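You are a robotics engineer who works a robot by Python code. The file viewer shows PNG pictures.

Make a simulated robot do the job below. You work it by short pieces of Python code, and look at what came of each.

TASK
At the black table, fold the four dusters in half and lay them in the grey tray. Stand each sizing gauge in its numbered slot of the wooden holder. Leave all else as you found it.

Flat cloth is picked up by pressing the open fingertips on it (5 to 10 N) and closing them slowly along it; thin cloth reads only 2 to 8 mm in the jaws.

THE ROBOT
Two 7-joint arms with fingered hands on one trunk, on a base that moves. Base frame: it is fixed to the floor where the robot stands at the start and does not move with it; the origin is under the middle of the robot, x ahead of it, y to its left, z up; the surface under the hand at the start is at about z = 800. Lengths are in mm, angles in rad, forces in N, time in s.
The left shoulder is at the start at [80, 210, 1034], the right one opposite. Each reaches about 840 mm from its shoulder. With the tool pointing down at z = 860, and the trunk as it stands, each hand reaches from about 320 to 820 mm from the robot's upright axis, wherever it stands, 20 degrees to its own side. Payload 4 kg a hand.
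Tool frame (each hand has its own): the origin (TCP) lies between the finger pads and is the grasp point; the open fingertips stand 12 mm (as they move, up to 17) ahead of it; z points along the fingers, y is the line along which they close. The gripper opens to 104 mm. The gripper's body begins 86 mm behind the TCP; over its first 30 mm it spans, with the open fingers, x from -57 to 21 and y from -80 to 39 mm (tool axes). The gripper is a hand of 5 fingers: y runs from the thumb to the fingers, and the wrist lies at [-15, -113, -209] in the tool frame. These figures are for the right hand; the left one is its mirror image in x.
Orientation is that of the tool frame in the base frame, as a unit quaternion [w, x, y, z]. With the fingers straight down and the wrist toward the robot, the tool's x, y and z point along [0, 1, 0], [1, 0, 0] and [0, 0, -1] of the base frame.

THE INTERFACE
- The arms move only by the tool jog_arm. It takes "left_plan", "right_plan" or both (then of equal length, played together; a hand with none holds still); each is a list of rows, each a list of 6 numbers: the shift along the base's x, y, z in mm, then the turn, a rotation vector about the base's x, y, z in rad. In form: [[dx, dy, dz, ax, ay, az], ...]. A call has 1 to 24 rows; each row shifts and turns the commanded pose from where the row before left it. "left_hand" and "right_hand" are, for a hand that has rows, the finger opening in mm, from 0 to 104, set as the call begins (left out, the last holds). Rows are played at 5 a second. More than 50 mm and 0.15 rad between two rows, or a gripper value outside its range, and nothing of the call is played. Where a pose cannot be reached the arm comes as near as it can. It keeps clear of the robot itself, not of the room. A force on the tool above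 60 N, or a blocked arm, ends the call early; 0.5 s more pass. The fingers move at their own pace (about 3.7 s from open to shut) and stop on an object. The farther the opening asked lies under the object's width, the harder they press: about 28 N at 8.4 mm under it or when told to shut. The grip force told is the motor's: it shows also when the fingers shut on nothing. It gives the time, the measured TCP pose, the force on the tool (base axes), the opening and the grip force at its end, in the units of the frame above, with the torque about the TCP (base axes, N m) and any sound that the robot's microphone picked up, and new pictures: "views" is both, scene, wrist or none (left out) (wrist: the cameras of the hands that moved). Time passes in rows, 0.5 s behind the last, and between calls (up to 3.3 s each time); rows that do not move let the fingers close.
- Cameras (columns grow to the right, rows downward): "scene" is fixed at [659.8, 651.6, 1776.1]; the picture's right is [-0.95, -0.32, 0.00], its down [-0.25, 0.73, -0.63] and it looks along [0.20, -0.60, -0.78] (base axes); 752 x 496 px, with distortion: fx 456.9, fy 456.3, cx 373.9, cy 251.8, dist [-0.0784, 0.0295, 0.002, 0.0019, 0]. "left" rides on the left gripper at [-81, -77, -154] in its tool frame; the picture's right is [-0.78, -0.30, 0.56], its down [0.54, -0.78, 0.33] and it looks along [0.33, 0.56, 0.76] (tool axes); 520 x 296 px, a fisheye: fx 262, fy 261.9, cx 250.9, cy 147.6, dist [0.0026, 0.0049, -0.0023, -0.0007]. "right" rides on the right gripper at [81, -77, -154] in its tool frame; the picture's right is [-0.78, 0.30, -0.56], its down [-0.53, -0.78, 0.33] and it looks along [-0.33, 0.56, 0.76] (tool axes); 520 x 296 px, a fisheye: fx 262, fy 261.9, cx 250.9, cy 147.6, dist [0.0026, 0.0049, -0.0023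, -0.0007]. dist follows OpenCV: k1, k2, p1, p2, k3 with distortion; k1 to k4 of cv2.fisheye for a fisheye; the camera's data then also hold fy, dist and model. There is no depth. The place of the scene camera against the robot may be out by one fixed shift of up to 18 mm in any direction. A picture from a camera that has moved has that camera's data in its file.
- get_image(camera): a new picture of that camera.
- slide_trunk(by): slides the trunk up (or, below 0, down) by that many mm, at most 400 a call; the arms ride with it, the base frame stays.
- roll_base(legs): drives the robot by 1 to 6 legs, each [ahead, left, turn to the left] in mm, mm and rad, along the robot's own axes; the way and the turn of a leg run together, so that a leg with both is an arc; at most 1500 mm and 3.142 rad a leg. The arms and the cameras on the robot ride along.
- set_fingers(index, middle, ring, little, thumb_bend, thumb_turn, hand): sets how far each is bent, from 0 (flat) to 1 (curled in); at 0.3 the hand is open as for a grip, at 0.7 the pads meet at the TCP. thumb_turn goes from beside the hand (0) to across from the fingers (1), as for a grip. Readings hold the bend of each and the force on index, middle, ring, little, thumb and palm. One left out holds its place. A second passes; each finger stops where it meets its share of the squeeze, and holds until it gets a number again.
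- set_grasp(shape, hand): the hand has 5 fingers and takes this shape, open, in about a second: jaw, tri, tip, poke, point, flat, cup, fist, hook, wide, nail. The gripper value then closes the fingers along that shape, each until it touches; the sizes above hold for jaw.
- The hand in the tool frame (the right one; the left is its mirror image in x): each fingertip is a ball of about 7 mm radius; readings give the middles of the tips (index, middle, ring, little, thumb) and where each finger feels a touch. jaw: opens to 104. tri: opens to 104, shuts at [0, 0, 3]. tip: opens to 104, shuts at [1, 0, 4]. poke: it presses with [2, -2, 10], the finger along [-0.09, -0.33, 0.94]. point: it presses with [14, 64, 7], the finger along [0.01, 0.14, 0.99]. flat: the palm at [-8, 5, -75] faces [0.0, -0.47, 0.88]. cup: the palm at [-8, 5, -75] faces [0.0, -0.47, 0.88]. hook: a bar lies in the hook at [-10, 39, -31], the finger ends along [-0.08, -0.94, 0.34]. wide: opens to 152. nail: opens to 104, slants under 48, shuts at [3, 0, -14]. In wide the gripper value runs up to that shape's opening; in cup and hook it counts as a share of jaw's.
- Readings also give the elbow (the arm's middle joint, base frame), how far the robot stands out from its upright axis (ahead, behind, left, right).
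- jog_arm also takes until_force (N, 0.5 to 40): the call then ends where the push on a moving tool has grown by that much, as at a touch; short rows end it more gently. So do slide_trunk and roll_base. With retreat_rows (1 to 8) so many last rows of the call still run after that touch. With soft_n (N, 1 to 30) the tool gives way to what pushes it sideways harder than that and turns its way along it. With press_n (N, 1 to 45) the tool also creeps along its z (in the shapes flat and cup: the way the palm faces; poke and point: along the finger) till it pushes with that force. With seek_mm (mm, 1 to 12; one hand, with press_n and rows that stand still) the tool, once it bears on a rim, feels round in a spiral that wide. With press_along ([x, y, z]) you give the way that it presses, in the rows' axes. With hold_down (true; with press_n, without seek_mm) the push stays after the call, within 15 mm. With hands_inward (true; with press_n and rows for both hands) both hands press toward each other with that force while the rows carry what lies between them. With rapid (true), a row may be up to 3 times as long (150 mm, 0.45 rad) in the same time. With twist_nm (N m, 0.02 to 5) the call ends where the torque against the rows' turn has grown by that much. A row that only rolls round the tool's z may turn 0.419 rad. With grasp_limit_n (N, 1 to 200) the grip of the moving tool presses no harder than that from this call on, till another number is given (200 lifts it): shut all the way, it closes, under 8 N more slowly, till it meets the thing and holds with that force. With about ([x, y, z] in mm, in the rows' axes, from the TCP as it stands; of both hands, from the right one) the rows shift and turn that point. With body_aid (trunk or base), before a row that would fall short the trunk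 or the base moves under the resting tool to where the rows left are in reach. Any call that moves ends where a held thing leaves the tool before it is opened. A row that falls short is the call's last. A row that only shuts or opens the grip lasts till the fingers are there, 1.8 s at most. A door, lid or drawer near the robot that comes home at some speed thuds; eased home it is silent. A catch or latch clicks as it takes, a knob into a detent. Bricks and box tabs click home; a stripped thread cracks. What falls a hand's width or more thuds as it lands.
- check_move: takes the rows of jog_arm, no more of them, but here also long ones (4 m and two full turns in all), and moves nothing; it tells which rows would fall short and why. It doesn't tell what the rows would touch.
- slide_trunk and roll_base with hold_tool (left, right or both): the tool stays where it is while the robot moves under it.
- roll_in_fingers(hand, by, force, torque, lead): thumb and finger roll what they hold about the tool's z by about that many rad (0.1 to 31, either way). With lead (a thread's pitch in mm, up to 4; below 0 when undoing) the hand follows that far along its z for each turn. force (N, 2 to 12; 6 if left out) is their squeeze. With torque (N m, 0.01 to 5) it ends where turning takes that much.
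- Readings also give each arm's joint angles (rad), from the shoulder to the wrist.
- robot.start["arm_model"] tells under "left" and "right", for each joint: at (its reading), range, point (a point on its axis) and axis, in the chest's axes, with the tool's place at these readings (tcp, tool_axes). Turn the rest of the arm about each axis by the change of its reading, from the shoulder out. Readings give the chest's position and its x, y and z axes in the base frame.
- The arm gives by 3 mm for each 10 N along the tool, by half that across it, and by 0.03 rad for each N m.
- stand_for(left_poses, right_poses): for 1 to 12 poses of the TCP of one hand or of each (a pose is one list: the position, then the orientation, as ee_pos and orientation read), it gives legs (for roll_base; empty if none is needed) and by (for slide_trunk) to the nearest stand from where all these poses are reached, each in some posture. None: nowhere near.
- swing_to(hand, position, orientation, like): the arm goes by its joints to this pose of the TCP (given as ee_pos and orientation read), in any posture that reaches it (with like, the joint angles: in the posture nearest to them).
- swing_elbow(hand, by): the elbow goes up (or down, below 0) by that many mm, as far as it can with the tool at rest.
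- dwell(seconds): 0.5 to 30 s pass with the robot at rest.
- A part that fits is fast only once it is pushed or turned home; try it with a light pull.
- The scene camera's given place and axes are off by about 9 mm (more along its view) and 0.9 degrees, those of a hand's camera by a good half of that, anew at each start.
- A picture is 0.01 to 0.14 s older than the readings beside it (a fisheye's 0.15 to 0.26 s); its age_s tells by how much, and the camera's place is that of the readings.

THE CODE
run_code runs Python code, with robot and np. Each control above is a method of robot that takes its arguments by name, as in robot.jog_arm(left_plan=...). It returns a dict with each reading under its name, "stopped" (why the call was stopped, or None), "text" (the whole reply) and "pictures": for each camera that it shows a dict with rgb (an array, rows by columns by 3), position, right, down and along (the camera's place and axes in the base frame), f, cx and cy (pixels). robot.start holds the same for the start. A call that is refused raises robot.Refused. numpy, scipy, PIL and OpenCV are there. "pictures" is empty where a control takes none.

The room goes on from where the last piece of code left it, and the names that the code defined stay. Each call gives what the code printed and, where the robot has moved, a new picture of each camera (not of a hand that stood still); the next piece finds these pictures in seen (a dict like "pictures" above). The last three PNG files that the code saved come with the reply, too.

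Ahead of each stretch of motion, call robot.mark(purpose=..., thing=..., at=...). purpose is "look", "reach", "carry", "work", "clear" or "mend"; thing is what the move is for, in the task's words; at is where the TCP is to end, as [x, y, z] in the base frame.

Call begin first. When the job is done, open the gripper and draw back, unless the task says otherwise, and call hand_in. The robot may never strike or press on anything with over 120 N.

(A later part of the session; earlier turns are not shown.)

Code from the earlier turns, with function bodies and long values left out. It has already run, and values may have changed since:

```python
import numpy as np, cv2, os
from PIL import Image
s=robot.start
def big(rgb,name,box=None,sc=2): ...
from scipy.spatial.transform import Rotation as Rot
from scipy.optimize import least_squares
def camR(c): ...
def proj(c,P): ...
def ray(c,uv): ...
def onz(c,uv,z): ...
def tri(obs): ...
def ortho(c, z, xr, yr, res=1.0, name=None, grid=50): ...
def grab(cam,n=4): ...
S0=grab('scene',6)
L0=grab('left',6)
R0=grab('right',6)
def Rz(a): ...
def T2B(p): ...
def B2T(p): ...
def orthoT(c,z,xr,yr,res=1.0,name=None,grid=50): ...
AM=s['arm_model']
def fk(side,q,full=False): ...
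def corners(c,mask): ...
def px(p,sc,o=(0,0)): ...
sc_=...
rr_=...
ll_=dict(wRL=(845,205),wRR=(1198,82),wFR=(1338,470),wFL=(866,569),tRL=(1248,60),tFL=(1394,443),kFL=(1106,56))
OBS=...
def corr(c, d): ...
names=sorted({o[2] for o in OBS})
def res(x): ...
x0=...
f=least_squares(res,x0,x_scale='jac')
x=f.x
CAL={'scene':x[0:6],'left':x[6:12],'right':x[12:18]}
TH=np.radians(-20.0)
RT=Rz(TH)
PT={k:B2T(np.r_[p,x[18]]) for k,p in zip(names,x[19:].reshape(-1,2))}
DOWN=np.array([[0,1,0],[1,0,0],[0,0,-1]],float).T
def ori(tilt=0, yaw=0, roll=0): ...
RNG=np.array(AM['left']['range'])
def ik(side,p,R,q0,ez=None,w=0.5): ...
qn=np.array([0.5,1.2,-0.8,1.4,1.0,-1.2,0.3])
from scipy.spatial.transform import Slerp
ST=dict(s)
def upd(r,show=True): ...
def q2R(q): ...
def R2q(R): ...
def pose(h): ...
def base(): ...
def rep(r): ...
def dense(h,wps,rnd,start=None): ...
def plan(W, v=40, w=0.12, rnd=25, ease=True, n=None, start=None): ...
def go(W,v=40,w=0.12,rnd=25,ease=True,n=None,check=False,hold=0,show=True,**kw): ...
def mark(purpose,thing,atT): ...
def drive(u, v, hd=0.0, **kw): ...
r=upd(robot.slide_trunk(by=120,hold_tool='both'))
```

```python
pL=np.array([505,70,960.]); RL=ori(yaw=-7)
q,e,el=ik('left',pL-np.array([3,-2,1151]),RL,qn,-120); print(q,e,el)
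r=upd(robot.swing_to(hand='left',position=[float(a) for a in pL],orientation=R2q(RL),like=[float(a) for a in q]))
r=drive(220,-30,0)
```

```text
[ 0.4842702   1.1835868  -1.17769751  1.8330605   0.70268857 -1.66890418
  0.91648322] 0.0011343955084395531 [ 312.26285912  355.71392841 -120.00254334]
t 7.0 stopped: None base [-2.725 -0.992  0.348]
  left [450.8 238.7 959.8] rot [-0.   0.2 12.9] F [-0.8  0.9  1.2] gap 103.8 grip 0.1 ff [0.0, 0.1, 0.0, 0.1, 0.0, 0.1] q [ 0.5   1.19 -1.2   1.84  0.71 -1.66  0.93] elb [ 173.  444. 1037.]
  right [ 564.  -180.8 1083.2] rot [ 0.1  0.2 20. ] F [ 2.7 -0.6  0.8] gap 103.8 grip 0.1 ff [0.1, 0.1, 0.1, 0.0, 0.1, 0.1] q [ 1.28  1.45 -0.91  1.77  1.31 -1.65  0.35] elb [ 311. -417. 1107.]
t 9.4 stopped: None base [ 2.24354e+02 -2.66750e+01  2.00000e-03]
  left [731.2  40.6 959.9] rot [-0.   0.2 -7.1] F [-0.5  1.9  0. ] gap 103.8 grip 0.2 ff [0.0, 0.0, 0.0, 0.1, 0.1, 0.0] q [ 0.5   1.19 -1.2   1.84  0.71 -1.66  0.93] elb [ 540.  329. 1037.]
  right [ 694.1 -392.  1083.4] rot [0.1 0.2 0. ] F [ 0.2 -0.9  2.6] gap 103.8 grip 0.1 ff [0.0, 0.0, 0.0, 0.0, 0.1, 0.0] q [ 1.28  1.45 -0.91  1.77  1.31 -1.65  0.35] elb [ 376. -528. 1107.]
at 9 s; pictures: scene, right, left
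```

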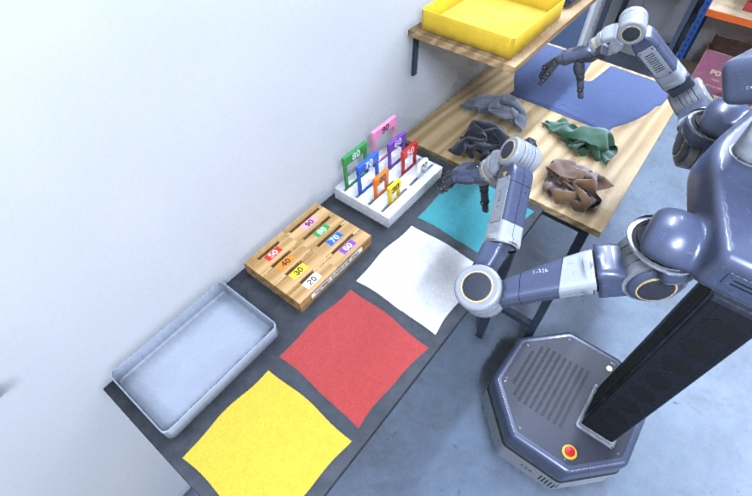

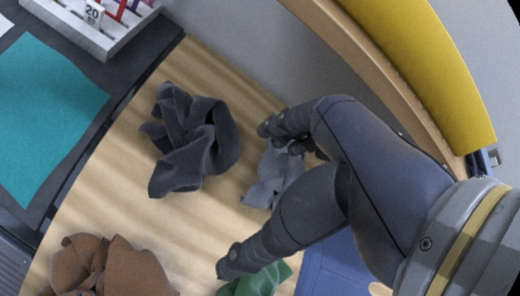

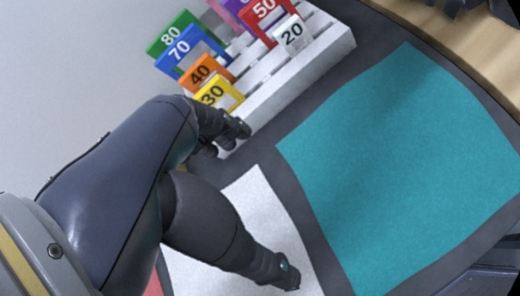

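```python
VIEWS={'S0':('scene',S0),'L0':('left',L0),'R0':('right',R0)}
def snap(tag,cams=('left','right'),n=3):
    for c in cams: VIEWS[c[0].upper()+tag]=(c,grab(c,n))
def V(k): cam,c=VIEWS[k]; return corr(c,CAL[cam])
snap('1')
ZT=804
a=orthoT(V('L1'),ZT,(570,900),(-260,120),0.45,'a.png'); b=orthoT(V('R1'),ZT,(570,900),(-260,120),0.45,'b.png')
def cat(files,name,vert=False):
    ims=[Image.open(f).convert('RGB') for f in files]
    W=max(i.width for i in ims) if vert else sum(i.width for i in ims); H=sum(i.height for i in ims) if vert else max(i.height for i in ims)
    o=Image.new('RGB',(W,H)); t=0
    for i in ims: o.paste(i,(0,t) if vert else (t,0)); t+=i.height if vert else i.width
    o.save(name)
    for f in files:
        if f!=name: os.remove(f)
cat(['a.png','b.png'],'a.png')
big(VIEWS['L1'][1]['rgb'],'b.png',(120,0,520,296),4)
big(VIEWS['R1'][1]['rgb'],'c.png',(0,0,260,230),5)
```

```text
at 9 s; pictures: a.png, b.png, c.png
```

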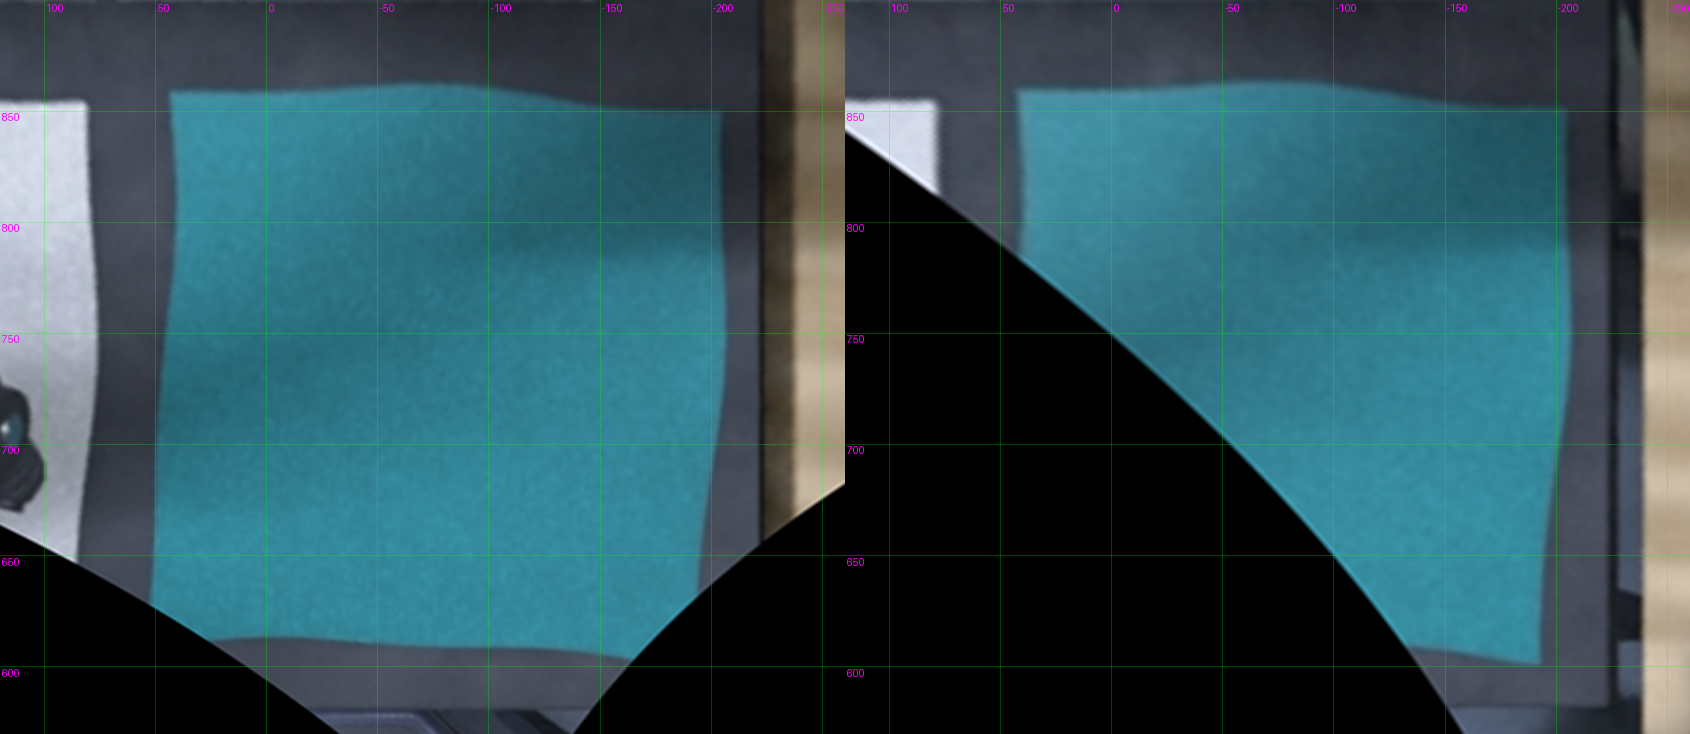

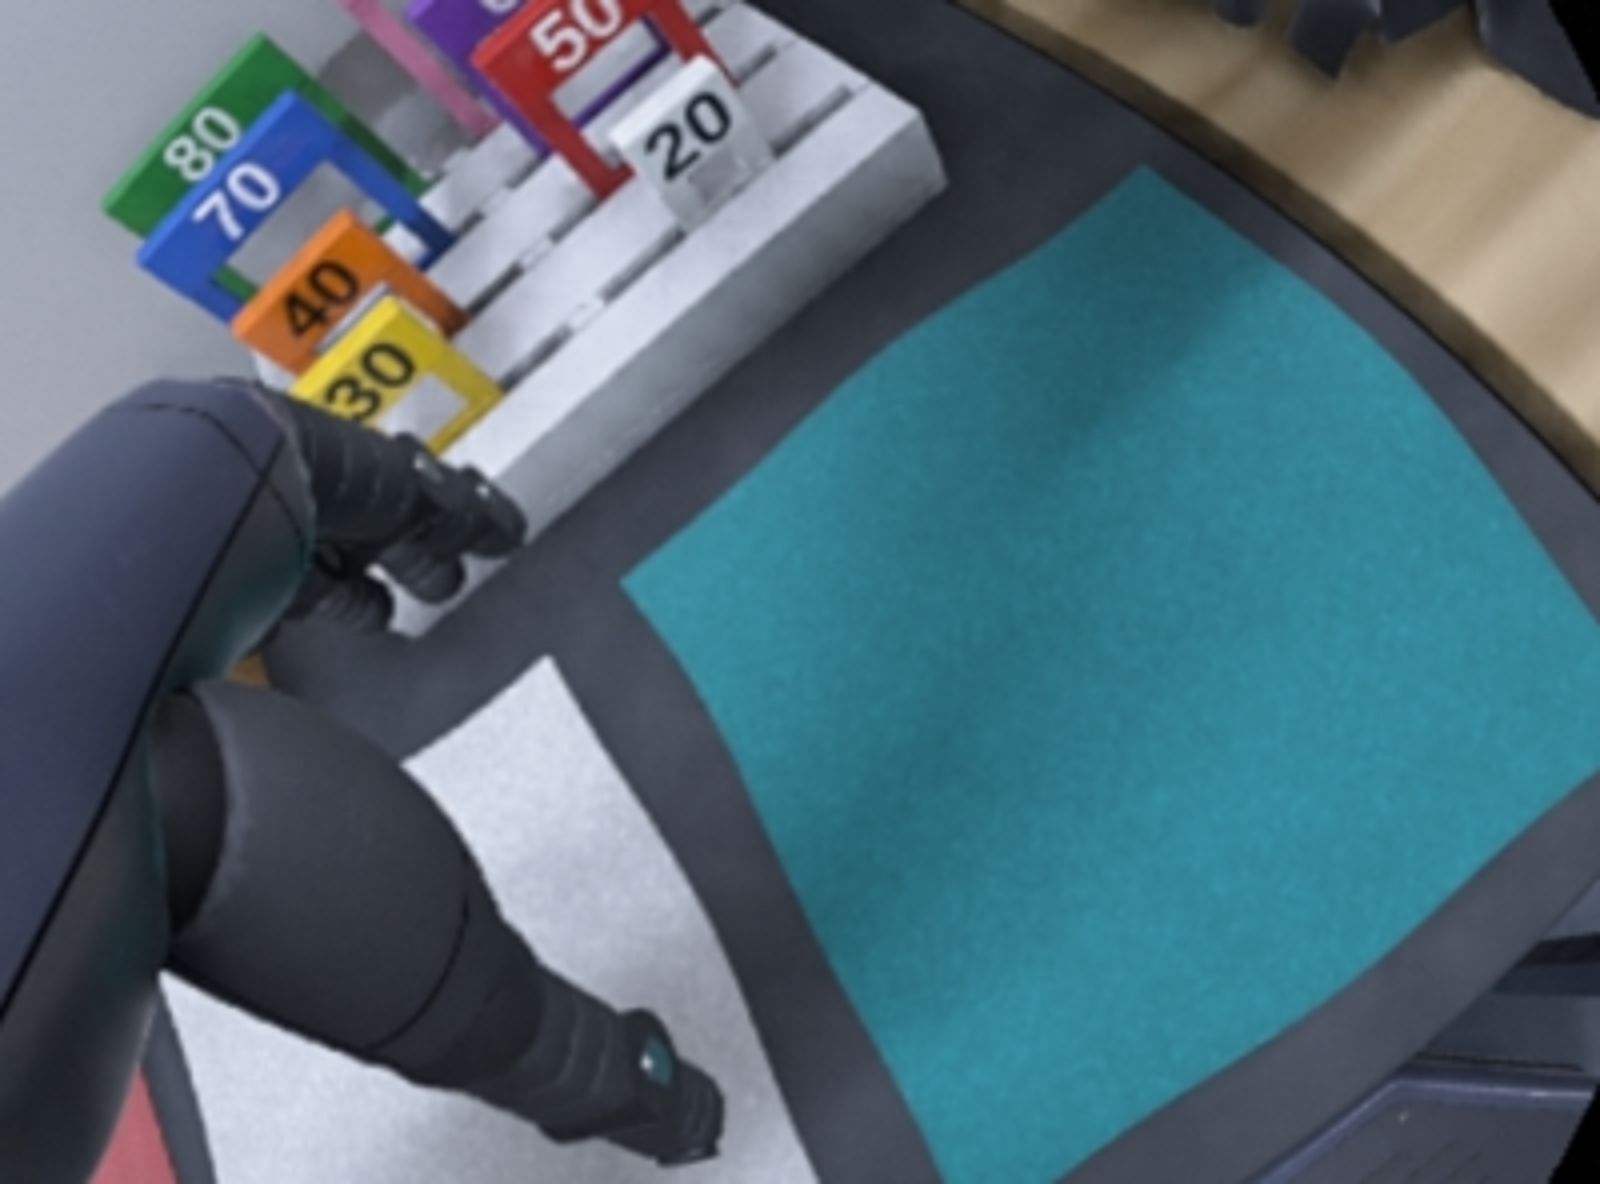

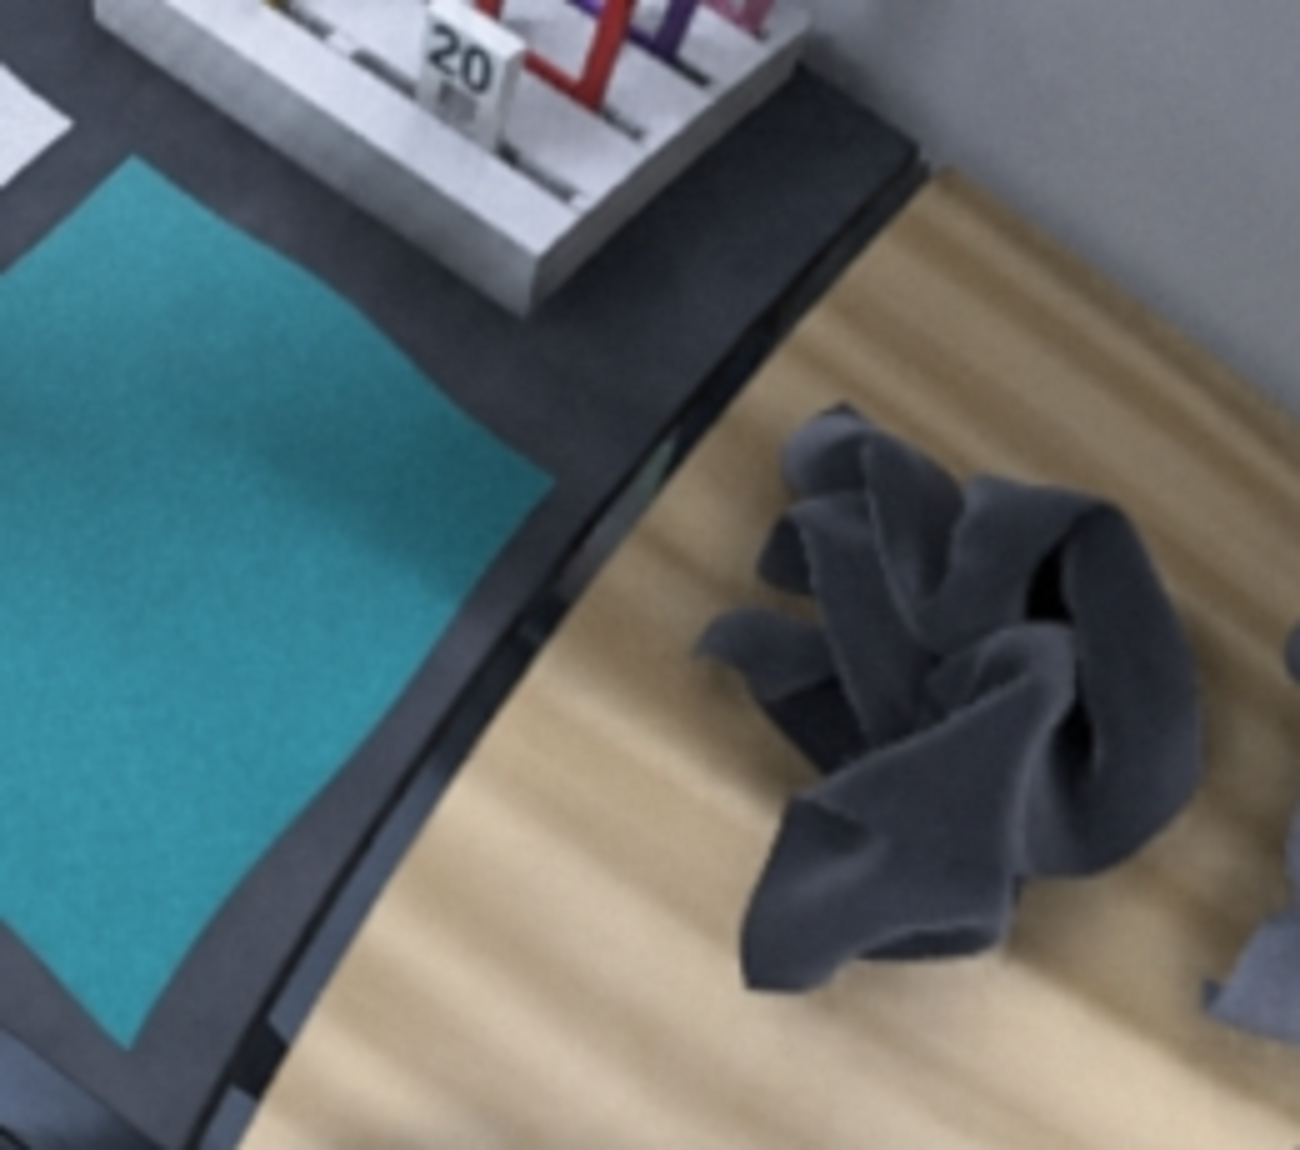

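```python
RL=ori(yaw=-8); RR=ori(yaw=5)
W={'left':[([735,24,900],RL),([735,24,835],RL)],'right':[([726.5,-182,915],RR),([726.5,-182,835],RR)]}
go(W,check=True)
mark('reach','teal duster',[735,24,818])
r=go(W,v=36,rnd=50,left_hand=40,right_hand=40,hold=1)
print(r['left_fingertips'],r['right_fingertips'],r['left_bend'])
```

```text
11 rows: every row is in reach
t 13.0 stopped: None base [ 2.24354e+02 -2.66750e+01  2.00000e-03]
  left [735.1  24.2 835.1] rot [-0.3  0.  -8.2] F [-0.1  0.4  2. ] gap 39.0 grip 0.1 ff [0.1, 0.1, 0.0, 0.0, 0.0, 0.0] q [ 0.55  0.94 -1.45  1.74  0.44 -1.38  0.95] elb [502. 323. 976.]
  right [ 725.5 -180.9  835.6] rot [-0.   0.2  4.6] F [-1.4 -1.5  0.4] gap 41.1 grip 0.1 ff [0.0, 0.0, 0.1, 0.0, 0.0, 0.0] q [ 0.9   1.   -1.59  1.86  0.53 -1.28  0.88] elb [ 447. -451.  994.]
[[-6.4, 27.1, 4.2], [10.7, 27.6, 3.8], [27.3, 28.4, 0.1], [43.0, 29.3, -12.9], [-0.2, -28.5, 2.7]] [[5.8, 26.5, 3.8], [-10.9, 26.8, 4.2], [-26.9, 28.3, 0.0], [-42.1, 28.7, -12.4], [-0.1, -28.5, 2.9]] [0.55, 0.55, 0.55, 0.55, 0.55, 1.0]
at 13 s; pictures: scene, right, left
```

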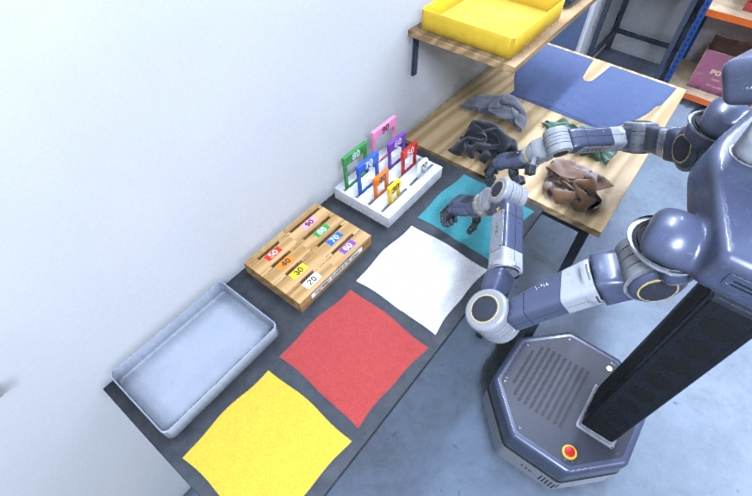

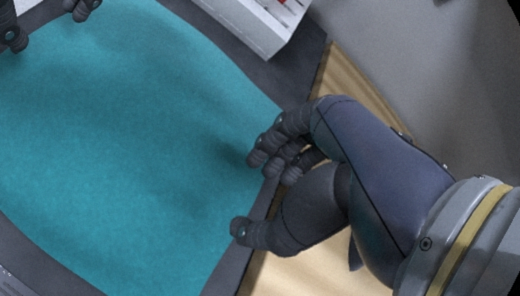

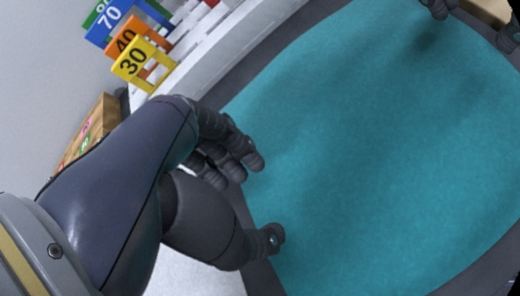

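```python
snap('2')
RL=ori(1.2,-8); RR=ori(1.2,5)
W={'left':[([735,24,820],RL)],'right':[([726.5,-182,820],RR)]}
mark('reach','teal duster',[735,24,812])
r=go(W,n=2,hold=5,press_n=7)
print(r['text'])
```

```text
t 14.6 stopped: None base [ 2.24354e+02 -2.66750e+01  2.00000e-03]
  left [734.2  24.1 821.3] rot [ 0.1 -1.3 -8.2] F [-0.1  1.2  3.7] gap 39.0 grip 0.0 ff [0.1, 0.1, 0.0, 0.0, 0.0, 0.0] q [ 0.56  0.9  -1.49  1.74  0.37 -1.34  0.96] elb [494. 324. 968.]
  right [ 726.  -182.1  814.2] rot [ 0.  -1.1  5. ] F [ 1.2 -1.5  3.4] gap 41.1 grip 0.0 ff [0.1, 0.1, 0.1, 0.0, 0.0, 0.0] q [ 0.94  0.95 -1.65  1.84  0.46 -1.21  0.88] elb [ 434. -450.  982.]
clock: 14.6
left_ee_pos: [698.2, -228.5, 821.3]
left_orientation: [0.009, 0.858, 0.514, 0.007]
left_ft_force: [0.3, 1.2, 3.7]
left_mean force: [0.64, 1.43, 4.13]
left_wrist_torque: [0.12, 0.08, 0.12]
left_finger_gap: 39.0
left_grip_force: 0.0
left_shape: jaw
left_bend: [0.55, 0.55, 0.55, 0.55, 0.55, 1.0]
left_finger forces: [0.1, 0.1, 0.0, 0.0, 0.0, 0.0]
left_fingertips: [[-6.4, 27.1, 4.2], [10.7, 27.6, 3.8], [27.3, 28.4, 0.1], [43.0, 29.3, -12.9], [-0.2, -28.5, 2.7]]
left_joint angles: [0.565, 0.904, -1.489, 1.735, 0.374, -1.34, 0.963]
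left_elbow: [575.0, 135.0, 968.0]
right_ee_pos: [619.9, -419.4, 814.2]
right_orientation: [0.008, 0.793, 0.609, 0.006]
right_ft_force: [0.6, -1.8, 3.4]
right_mean force: [-0.5, -1.65, 1.82]
right_wrist_torque: [0.26, 0.26, 0.18]
right_finger_gap: 41.1
right_grip_force: 0.0
right_shape: jaw
right_bend: [0.55, 0.55, 0.54, 0.55, 0.54, 1.0]
right_finger forces: [0.1, 0.1, 0.1, 0.0, 0.0, 0.0]
right_fingertips: [[5.8, 26.5, 3.8], [-10.9, 26.8, 4.2], [-26.9, 28.3, 0.0], [-42.1, 28.7, -12.4], [-0.1, -28.5, 2.9]]
right_joint angles: [0.942, 0.953, -1.648, 1.845, 0.456, -1.211, 0.876]
right_elbow: [254.0, -571.0, 982.0]
left joints allow a turn about the tool's z of: [3.491, -1.047]
right joints allow a turn about the tool's z of: [2.269, -3.491]
trunk travel left (down, up): [-529.0, 311.0]
robot x, y, heading: [201.7, -101.8, -0.347]
stands out: [570.0, 270.0, 420.0, 500.0]
chest position: [205.3, -106.3, 1154.3]
chest axes: [[0.9396, -0.3422, -0.0025], [0.3422, 0.9396, 0.0003], [0.0023, -0.0012, 1.0]]
at 15 s; pictures: scene, right, left
```

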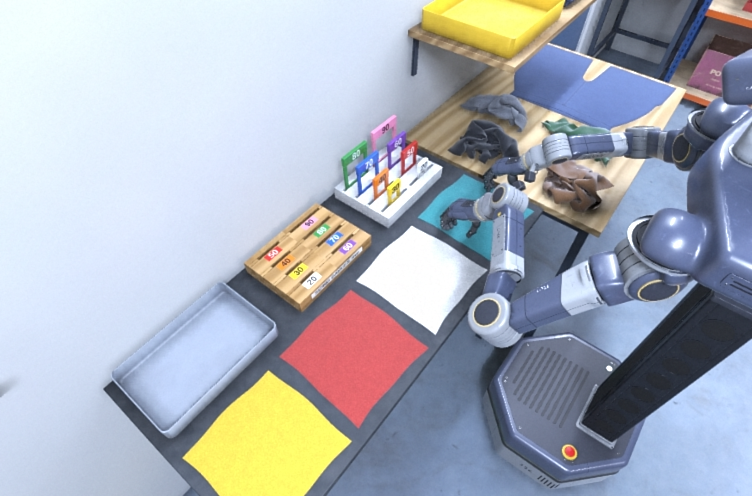

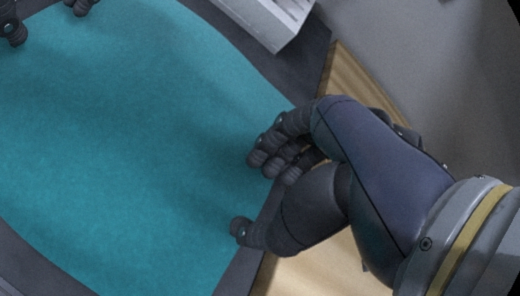

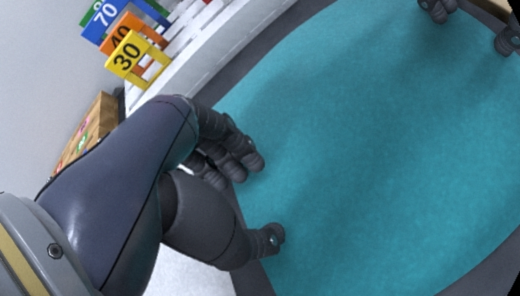

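```python
Z=[0]*6
r=upd(robot.jog_arm(left_plan=[[0,0,-4,0,0,0],[0,0,-3,0,0,0]]+[Z]*6,right_plan=[Z]*8,press_n=8))
print({k:v for k,v in r.items() if 'touch' in k or 'mean' in k})
```

```text
t 16.5 stopped: None base [ 2.24354e+02 -2.66750e+01  2.00000e-03]
  left [734.4  23.9 812.8] rot [-0.  -1.2 -8.2] F [0.5 1.  7.7] gap 39.9 grip 0.1 ff [0.1, 0.0, 0.0, 0.0, 0.0, 0.1] q [ 0.57  0.89 -1.5   1.72  0.36 -1.32  0.96] elb [491. 322. 964.]
  right [ 726.8 -182.2  813. ] rot [ 0.  -1.1  5. ] F [ 0.9 -1.6  8.1] gap 40.2 grip 0.1 ff [0.1, 0.1, 0.1, 0.0, 0.1, 0.0] q [ 0.94  0.95 -1.65  1.83  0.46 -1.21  0.87] elb [ 435. -449.  981.]
{'left_mean force': [0.64, 0.76, 5.3], 'right_mean force': [0.26, -1.58, 7.81]}
at 17 s; pictures: scene, left
```

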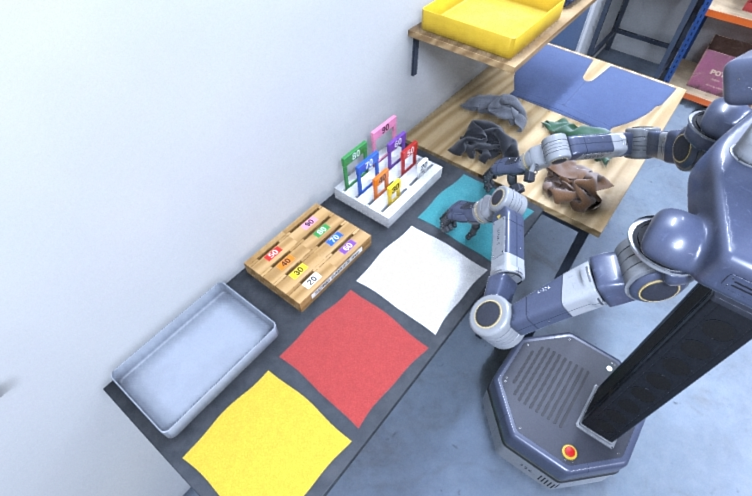

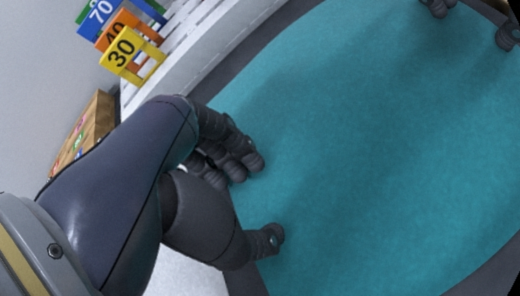

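```python
mark('work','teal duster',[735,24,813])
r=upd(robot.jog_arm(left_plan=[Z]*9,right_plan=[Z]*9,press_n=8,left_hand=0,right_hand=0))
print(r['left_fingertips'],r['right_fingertips'],r['left_bend'])
def look(names=('left','right'),sc=1.8,n=2,out='a.png'):
    fs=[]
    for c in names: big(grab(c,n)['rgb'],f'_{c}.png',None,sc); fs.append(f'_{c}.png')
    cat(fs,out)
look()
```

```text
t 19.2 stopped: stopped in row 1 (left hand): the held thing left the tool; the commanded pose is now the measured one base [ 2.24354e+02 -2.66750e+01  2.00000e-03]
  left [735.4  24.7 811.6] rot [ 0.1 -1.5 -8. ] F [-0.1  2.8  5.8] gap 0.0 grip 27.5 ff [0.1, 0.1, 0.0, 0.1, 0.0, 0.0] q [ 0.57  0.88 -1.5   1.72  0.35 -1.32  0.96] elb [490. 322. 963.]
  right [ 727.4 -182.1  813. ] rot [ 0.  -1.1  5. ] F [-0.7 -2.8  1.8] gap 0.0 grip 27.8 ff [0.1, 0.0, 0.0, 0.0, 0.0, 0.0] q [ 0.94  0.95 -1.65  1.84  0.46 -1.21  0.87] elb [ 435. -448.  981.]
[[-6.2, -2.7, 1.9], [9.8, -0.2, 2.7], [27.2, 0.8, 1.4], [42.7, 1.6, -12.6], [3.1, -3.8, -1.2]] [[5.8, 0.0, 3.4], [-10.2, -4.0, 2.1], [-28.2, -0.8, 0.1], [-43.7, 1.1, -12.2], [0.4, -5.8, 0.2]] [0.72, 0.72, 0.72, 0.72, 0.67, 1.0]
at 19 s; pictures: scene, right, left, a.png
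```

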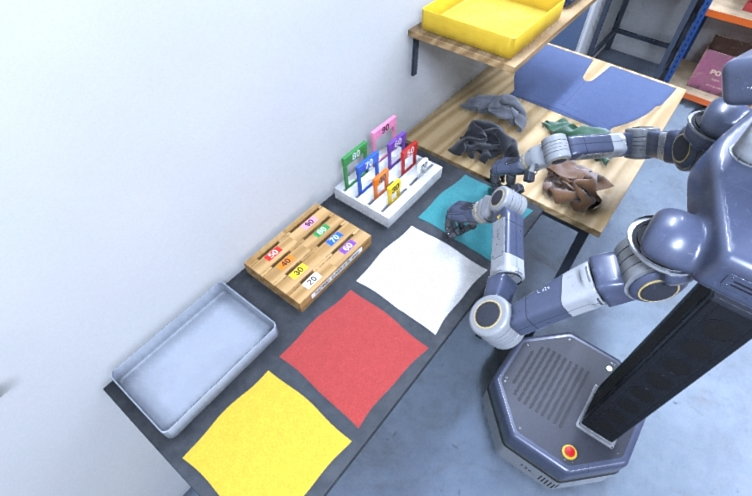

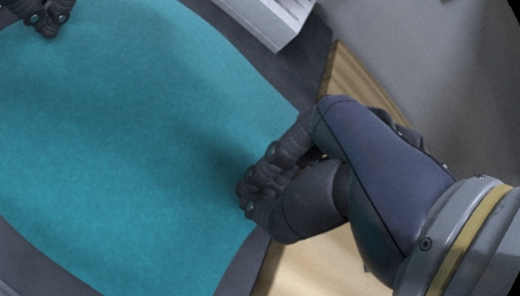

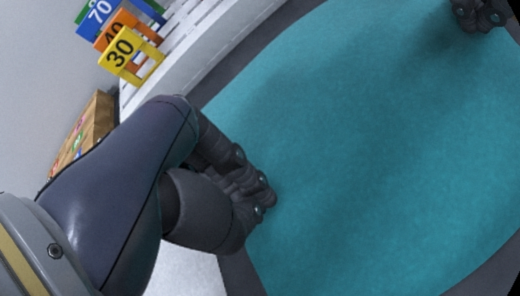

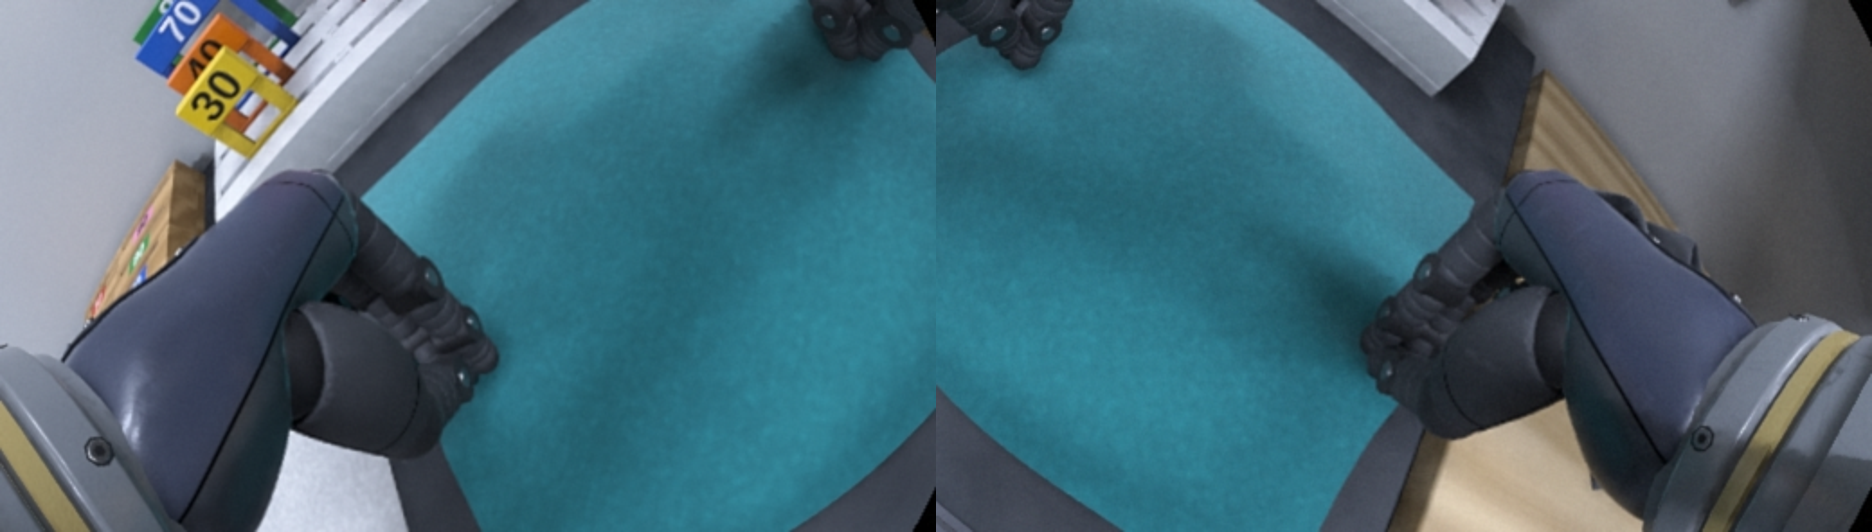

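```python
snap('3')
fs=[]
for k in('L2','L3','R2','R3'):
    orthoT(V(k),802.5,(590,890),(-240,90),0.72,f'_{k}.png'); fs.append(f'_{k}.png')
cat(fs,'a.png')
big(VIEWS['L3'][1]['rgb'],'_1.png',(200,130,330,270),6); big(VIEWS['R3'][1]['rgb'],'_2.png',(190,130,320,270),6); cat(['_1.png','_2.png'],'b.png')
print(r['text'])
```

```text
clock: 19.2
left_ee_pos: [699.5, -228.3, 811.6]
left_orientation: [0.01, 0.857, 0.515, 0.008]
left_ft_force: [0.9, 2.7, 5.8]
left_wrist_torque: [-0.02, 0.07, 0.02]
left_finger_gap: 0.0
left_grip_force: 27.5
left_shape: jaw
left_bend: [0.72, 0.72, 0.72, 0.72, 0.67, 1.0]
left_finger forces: [0.1, 0.1, 0.0, 0.1, 0.0, 0.0]
left_fingertips: [[-6.2, -2.7, 1.9], [9.8, -0.2, 2.7], [27.2, 0.8, 1.4], [42.7, 1.6, -12.6], [3.1, -3.8, -1.2]]
left_joint angles: [0.569, 0.885, -1.503, 1.717, 0.349, -1.318, 0.962]
left_elbow: [571.0, 135.0, 963.1]
right_ee_pos: [621.3, -419.9, 813.0]
right_orientation: [0.008, 0.793, 0.609, 0.006]
right_ft_force: [-1.6, -2.4, 1.8]
right_wrist_torque: [0.36, -0.1, 0.35]
right_finger_gap: 0.0
right_grip_force: 27.8
right_shape: jaw
right_bend: [0.71, 0.73, 0.72, 0.72, 0.66, 1.0]
right_finger forces: [0.1, 0.0, 0.0, 0.0, 0.0, 0.0]
right_fingertips: [[5.8, 0.0, 3.4], [-10.2, -4.0, 2.1], [-28.2, -0.8, 0.1], [-43.7, 1.1, -12.2], [0.4, -5.8, 0.2]]
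right_joint angles: [0.939, 0.949, -1.646, 1.836, 0.456, -1.208, 0.873]
right_elbow: [255.1, -570.0, 981.0]
left joints allow a turn about the tool's z of: [3.491, -2.269]
right joints allow a turn about the tool's z of: [2.269, -3.491]
trunk travel left (down, up): [-529.0, 311.0]
robot x, y, heading: [201.7, -101.8, -0.347]
stands out: [550.0, 270.0, 420.0, 500.0]
chest position: [205.0, -106.1, 1154.3]
chest axes: [[0.9397, -0.3421, -0.0023], [0.3421, 0.9397, 0.0002], [0.0021, -0.001, 1.0]]
stopped in row 1 (left hand): the held thing left the tool; the commanded pose is now the measured one
at 19 s; pictures: a.png, b.png
```

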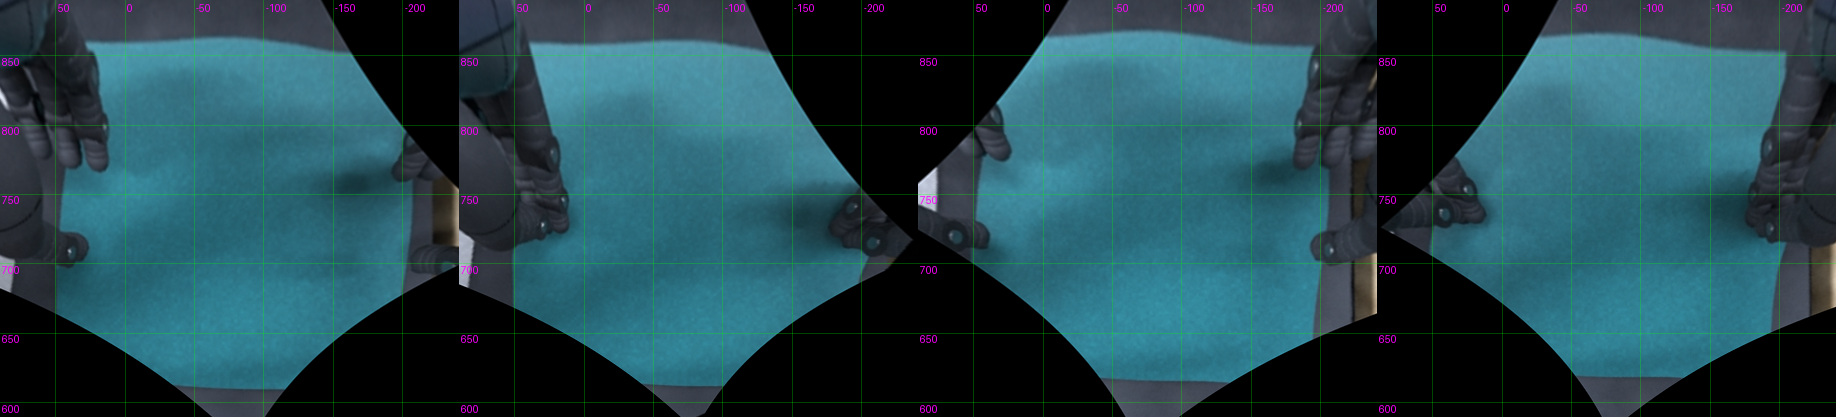

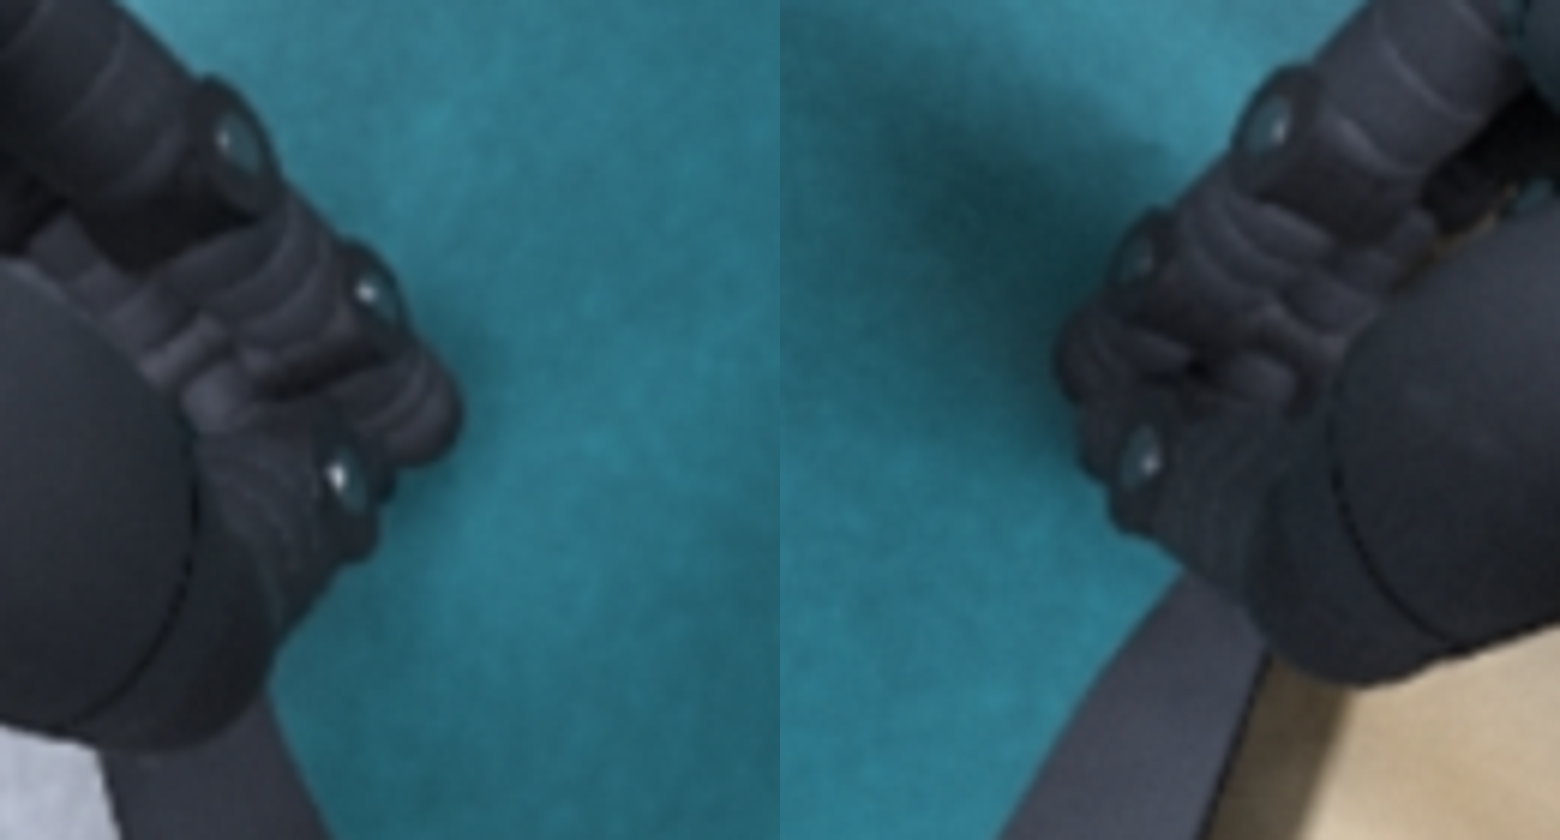

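```python
mark('work','teal duster',[735,24,828])
r=upd(robot.jog_arm(left_plan=[[0,0,5,0,0,0]]*3,right_plan=[[0,0,5,0,0,0]]*3))
look()
```

```text
t 20.4 stopped: None base [ 2.24354e+02 -2.66750e+01  2.00000e-03]
  left [735.   23.9 824.8] rot [ 0.1 -1.3 -8.2] F [0.1 0.9 0.4] gap 0.0 grip 4.3 ff [0.1, 0.1, 0.0, 0.0, 0.0, 0.0] q [ 0.56  0.9  -1.47  1.74  0.38 -1.35  0.96] elb [495. 322. 967.]
  right [ 727.  -182.1  827.9] rot [ 0.  -1.1  5. ] F [-0.5 -3.   1.5] gap 0.0 grip 7.7 ff [0.0, 0.0, 0.0, 0.0, 0.0, 0.0] q [ 0.93  0.97 -1.61  1.86  0.48 -1.24  0.87] elb [ 438. -450.  986.]
at 20 s; pictures: scene, right, left, a.png
```

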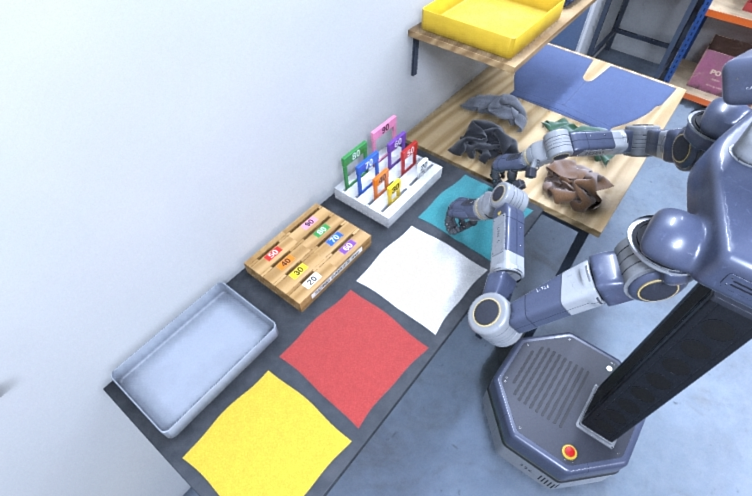

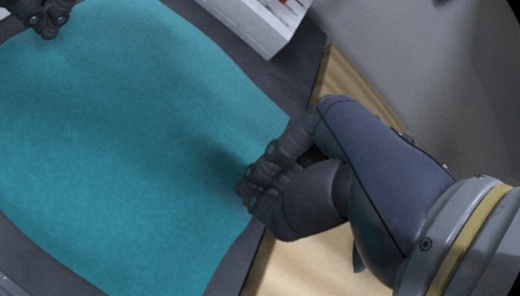

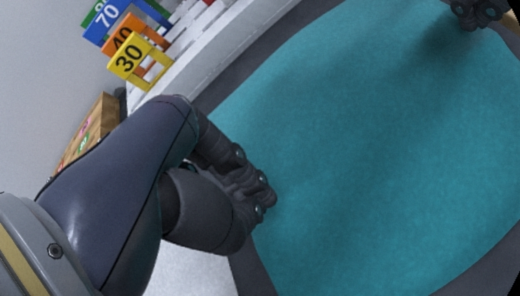

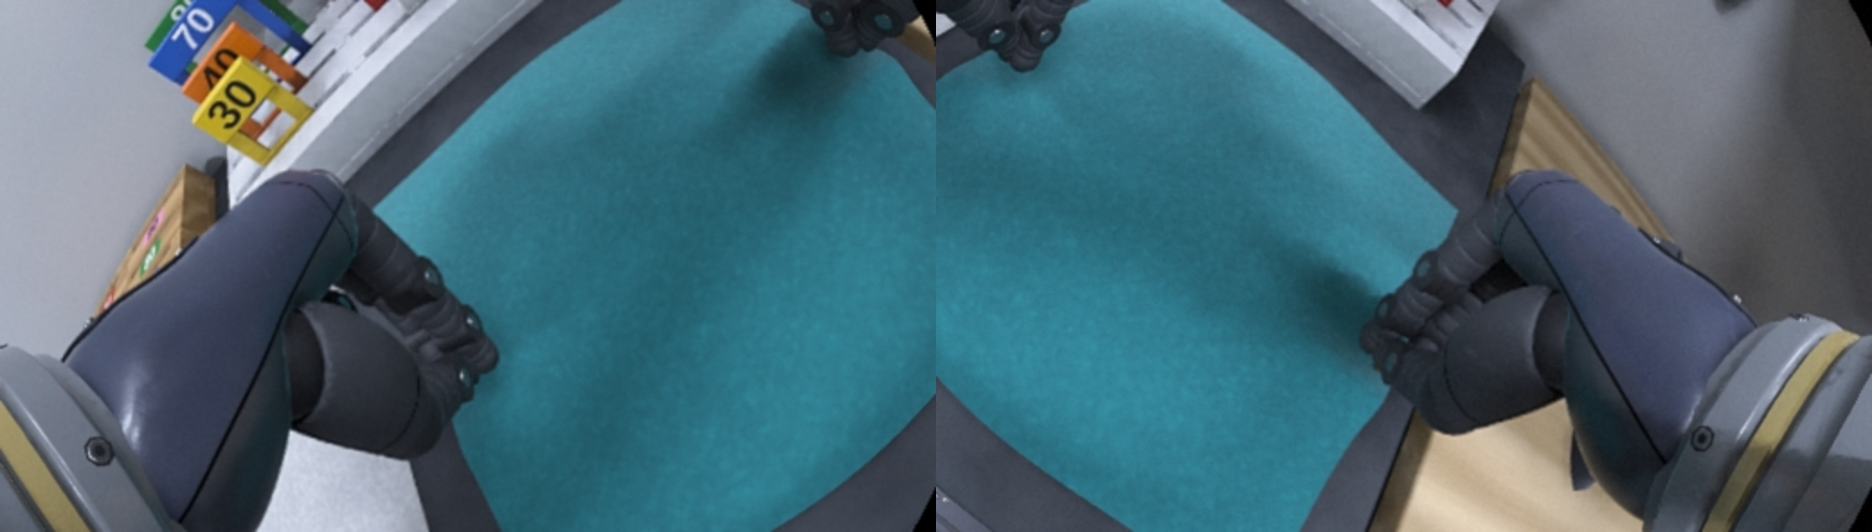

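```python
snap('4')
fs=[]
for k in('L4','R4'):
    orthoT(V(k),802.5,(590,890),(-260,110),0.42,f'_{k}.png'); fs.append(f'_{k}.png')
cat(fs,'a.png')
print(r['left_fingertips'],r['right_fingertips'])
```

```text
[[-5.1, -0.5, 2.2], [12.2, 2.4, 2.4], [26.8, 2.8, 0.6], [43.4, 5.5, -12.7], [3.4, -2.6, -1.1]] [[6.3, 1.5, 2.4], [-11.4, -0.8, 2.3], [-27.8, 2.6, 0.6], [-43.3, 4.4, -11.5], [-0.2, -4.1, -0.9]]
at 20 s; pictures: a.png
```

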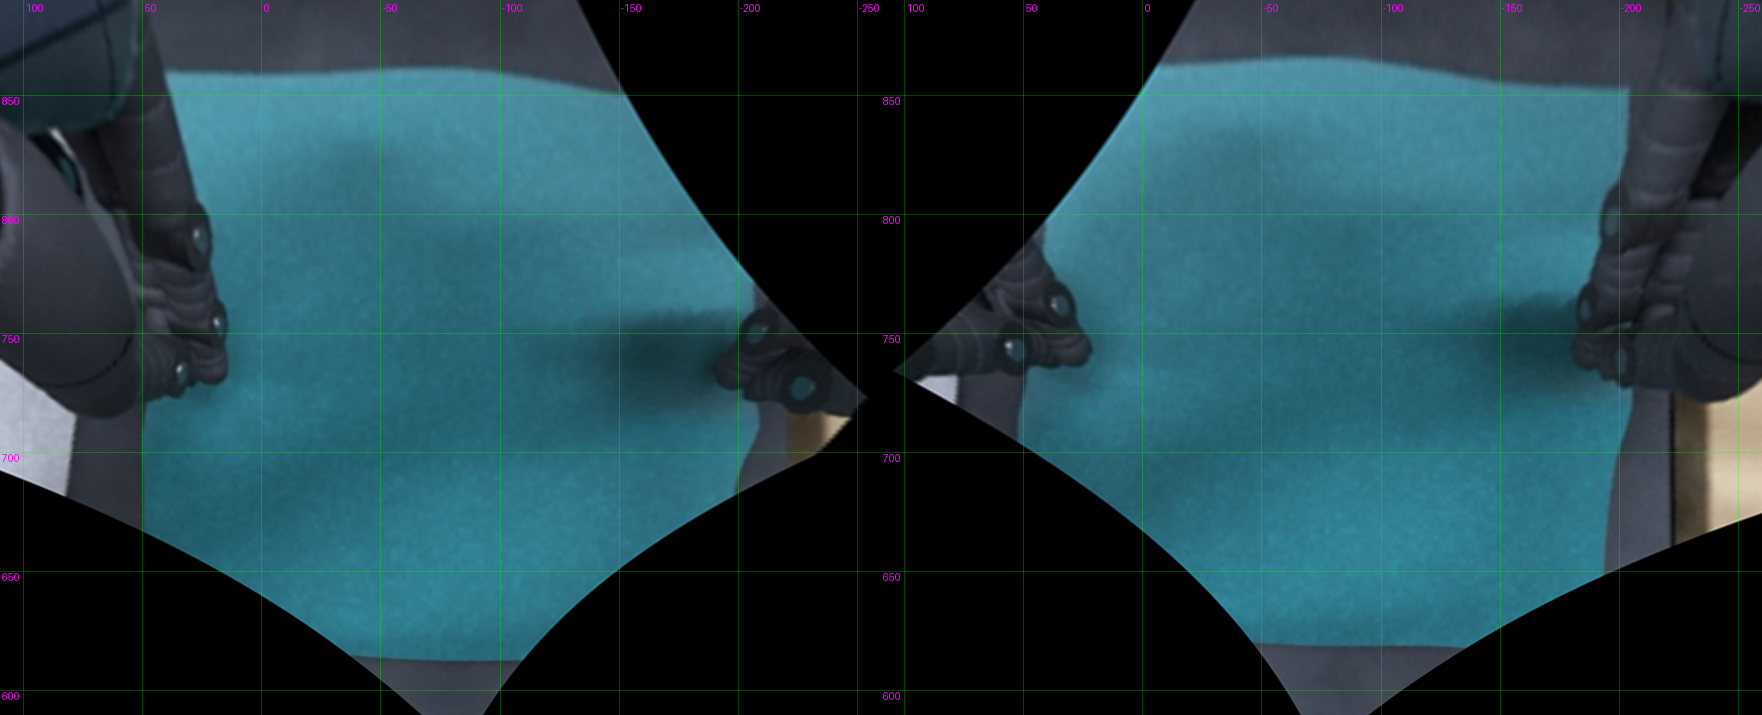

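```python
mark('mend','teal duster',[735,20,818])
r=go({'left':[([735,20,820],ori(1.2,-7))],'right':[([726.5,-178,820],ori(1.2,4))]},n=3,hold=9,left_hand=80,right_hand=80)
print(r['left_fingertips'],r['right_fingertips'])
def tq(r): return [np.round(B2T(r[h+'_wrist_torque']),2) for h in('left','right')]
print(tq(r))
def tips(h):
    p,R=pose(h); return p+np.array(ST[h+'_fingertips'])@R.T
print(np.round(tips('left'),1),np.round(tips('right'),1),sep='\n')
```

```text
t 22.9 stopped: None base [ 2.24354e+02 -2.66750e+01  2.00000e-03]
  left [735.1  19.7 820.2] rot [-0.2 -1.3 -7. ] F [-0.4  2.9  1.9] gap 79.2 grip 0.1 ff [0.1, 0.0, 0.1, 0.1, 0.0, 0.0] q [ 0.54  0.89 -1.47  1.72  0.35 -1.35  0.98] elb [495. 318. 964.]
  right [ 726.7 -178.2  820.2] rot [ 0.  -1.1  4.2] F [ 0.7 -2.2  2.8] gap 77.7 grip 0.1 ff [0.0, 0.0, 0.0, 0.1, 0.0, 0.0] q [ 0.92  0.95 -1.62  1.85  0.45 -1.25  0.89] elb [ 439. -446.  981.]
[[-5.9, 46.9, 3.4], [10.6, 46.7, 3.7], [28.5, 49.1, 1.0], [43.4, 47.7, -15.4], [-0.6, -48.1, 3.1]] [[5.7, 47.4, 4.4], [-10.7, 46.8, 4.0], [-27.8, 47.7, 0.3], [-43.3, 48.2, -13.7], [0.2, -48.3, 3.1]]
[array([-0.4 ,  0.14, -0.09]), array([0.36, 0.3 , 0.23])]
[[781.    8.1 817.9]
 [782.8  24.5 817.5]
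 [787.3  42.  820.2]
 [787.4  57.1 836.6]
 [687.4  24.9 816. ]]
[[ 773.6 -169.1  816.7]
 [ 774.2 -185.5  817.1]
 [ 776.3 -202.5  820.9]
 [ 777.6 -217.9  834.9]
 [ 678.6 -181.5  816.1]]
at 23 s; pictures: scene, right, left
```

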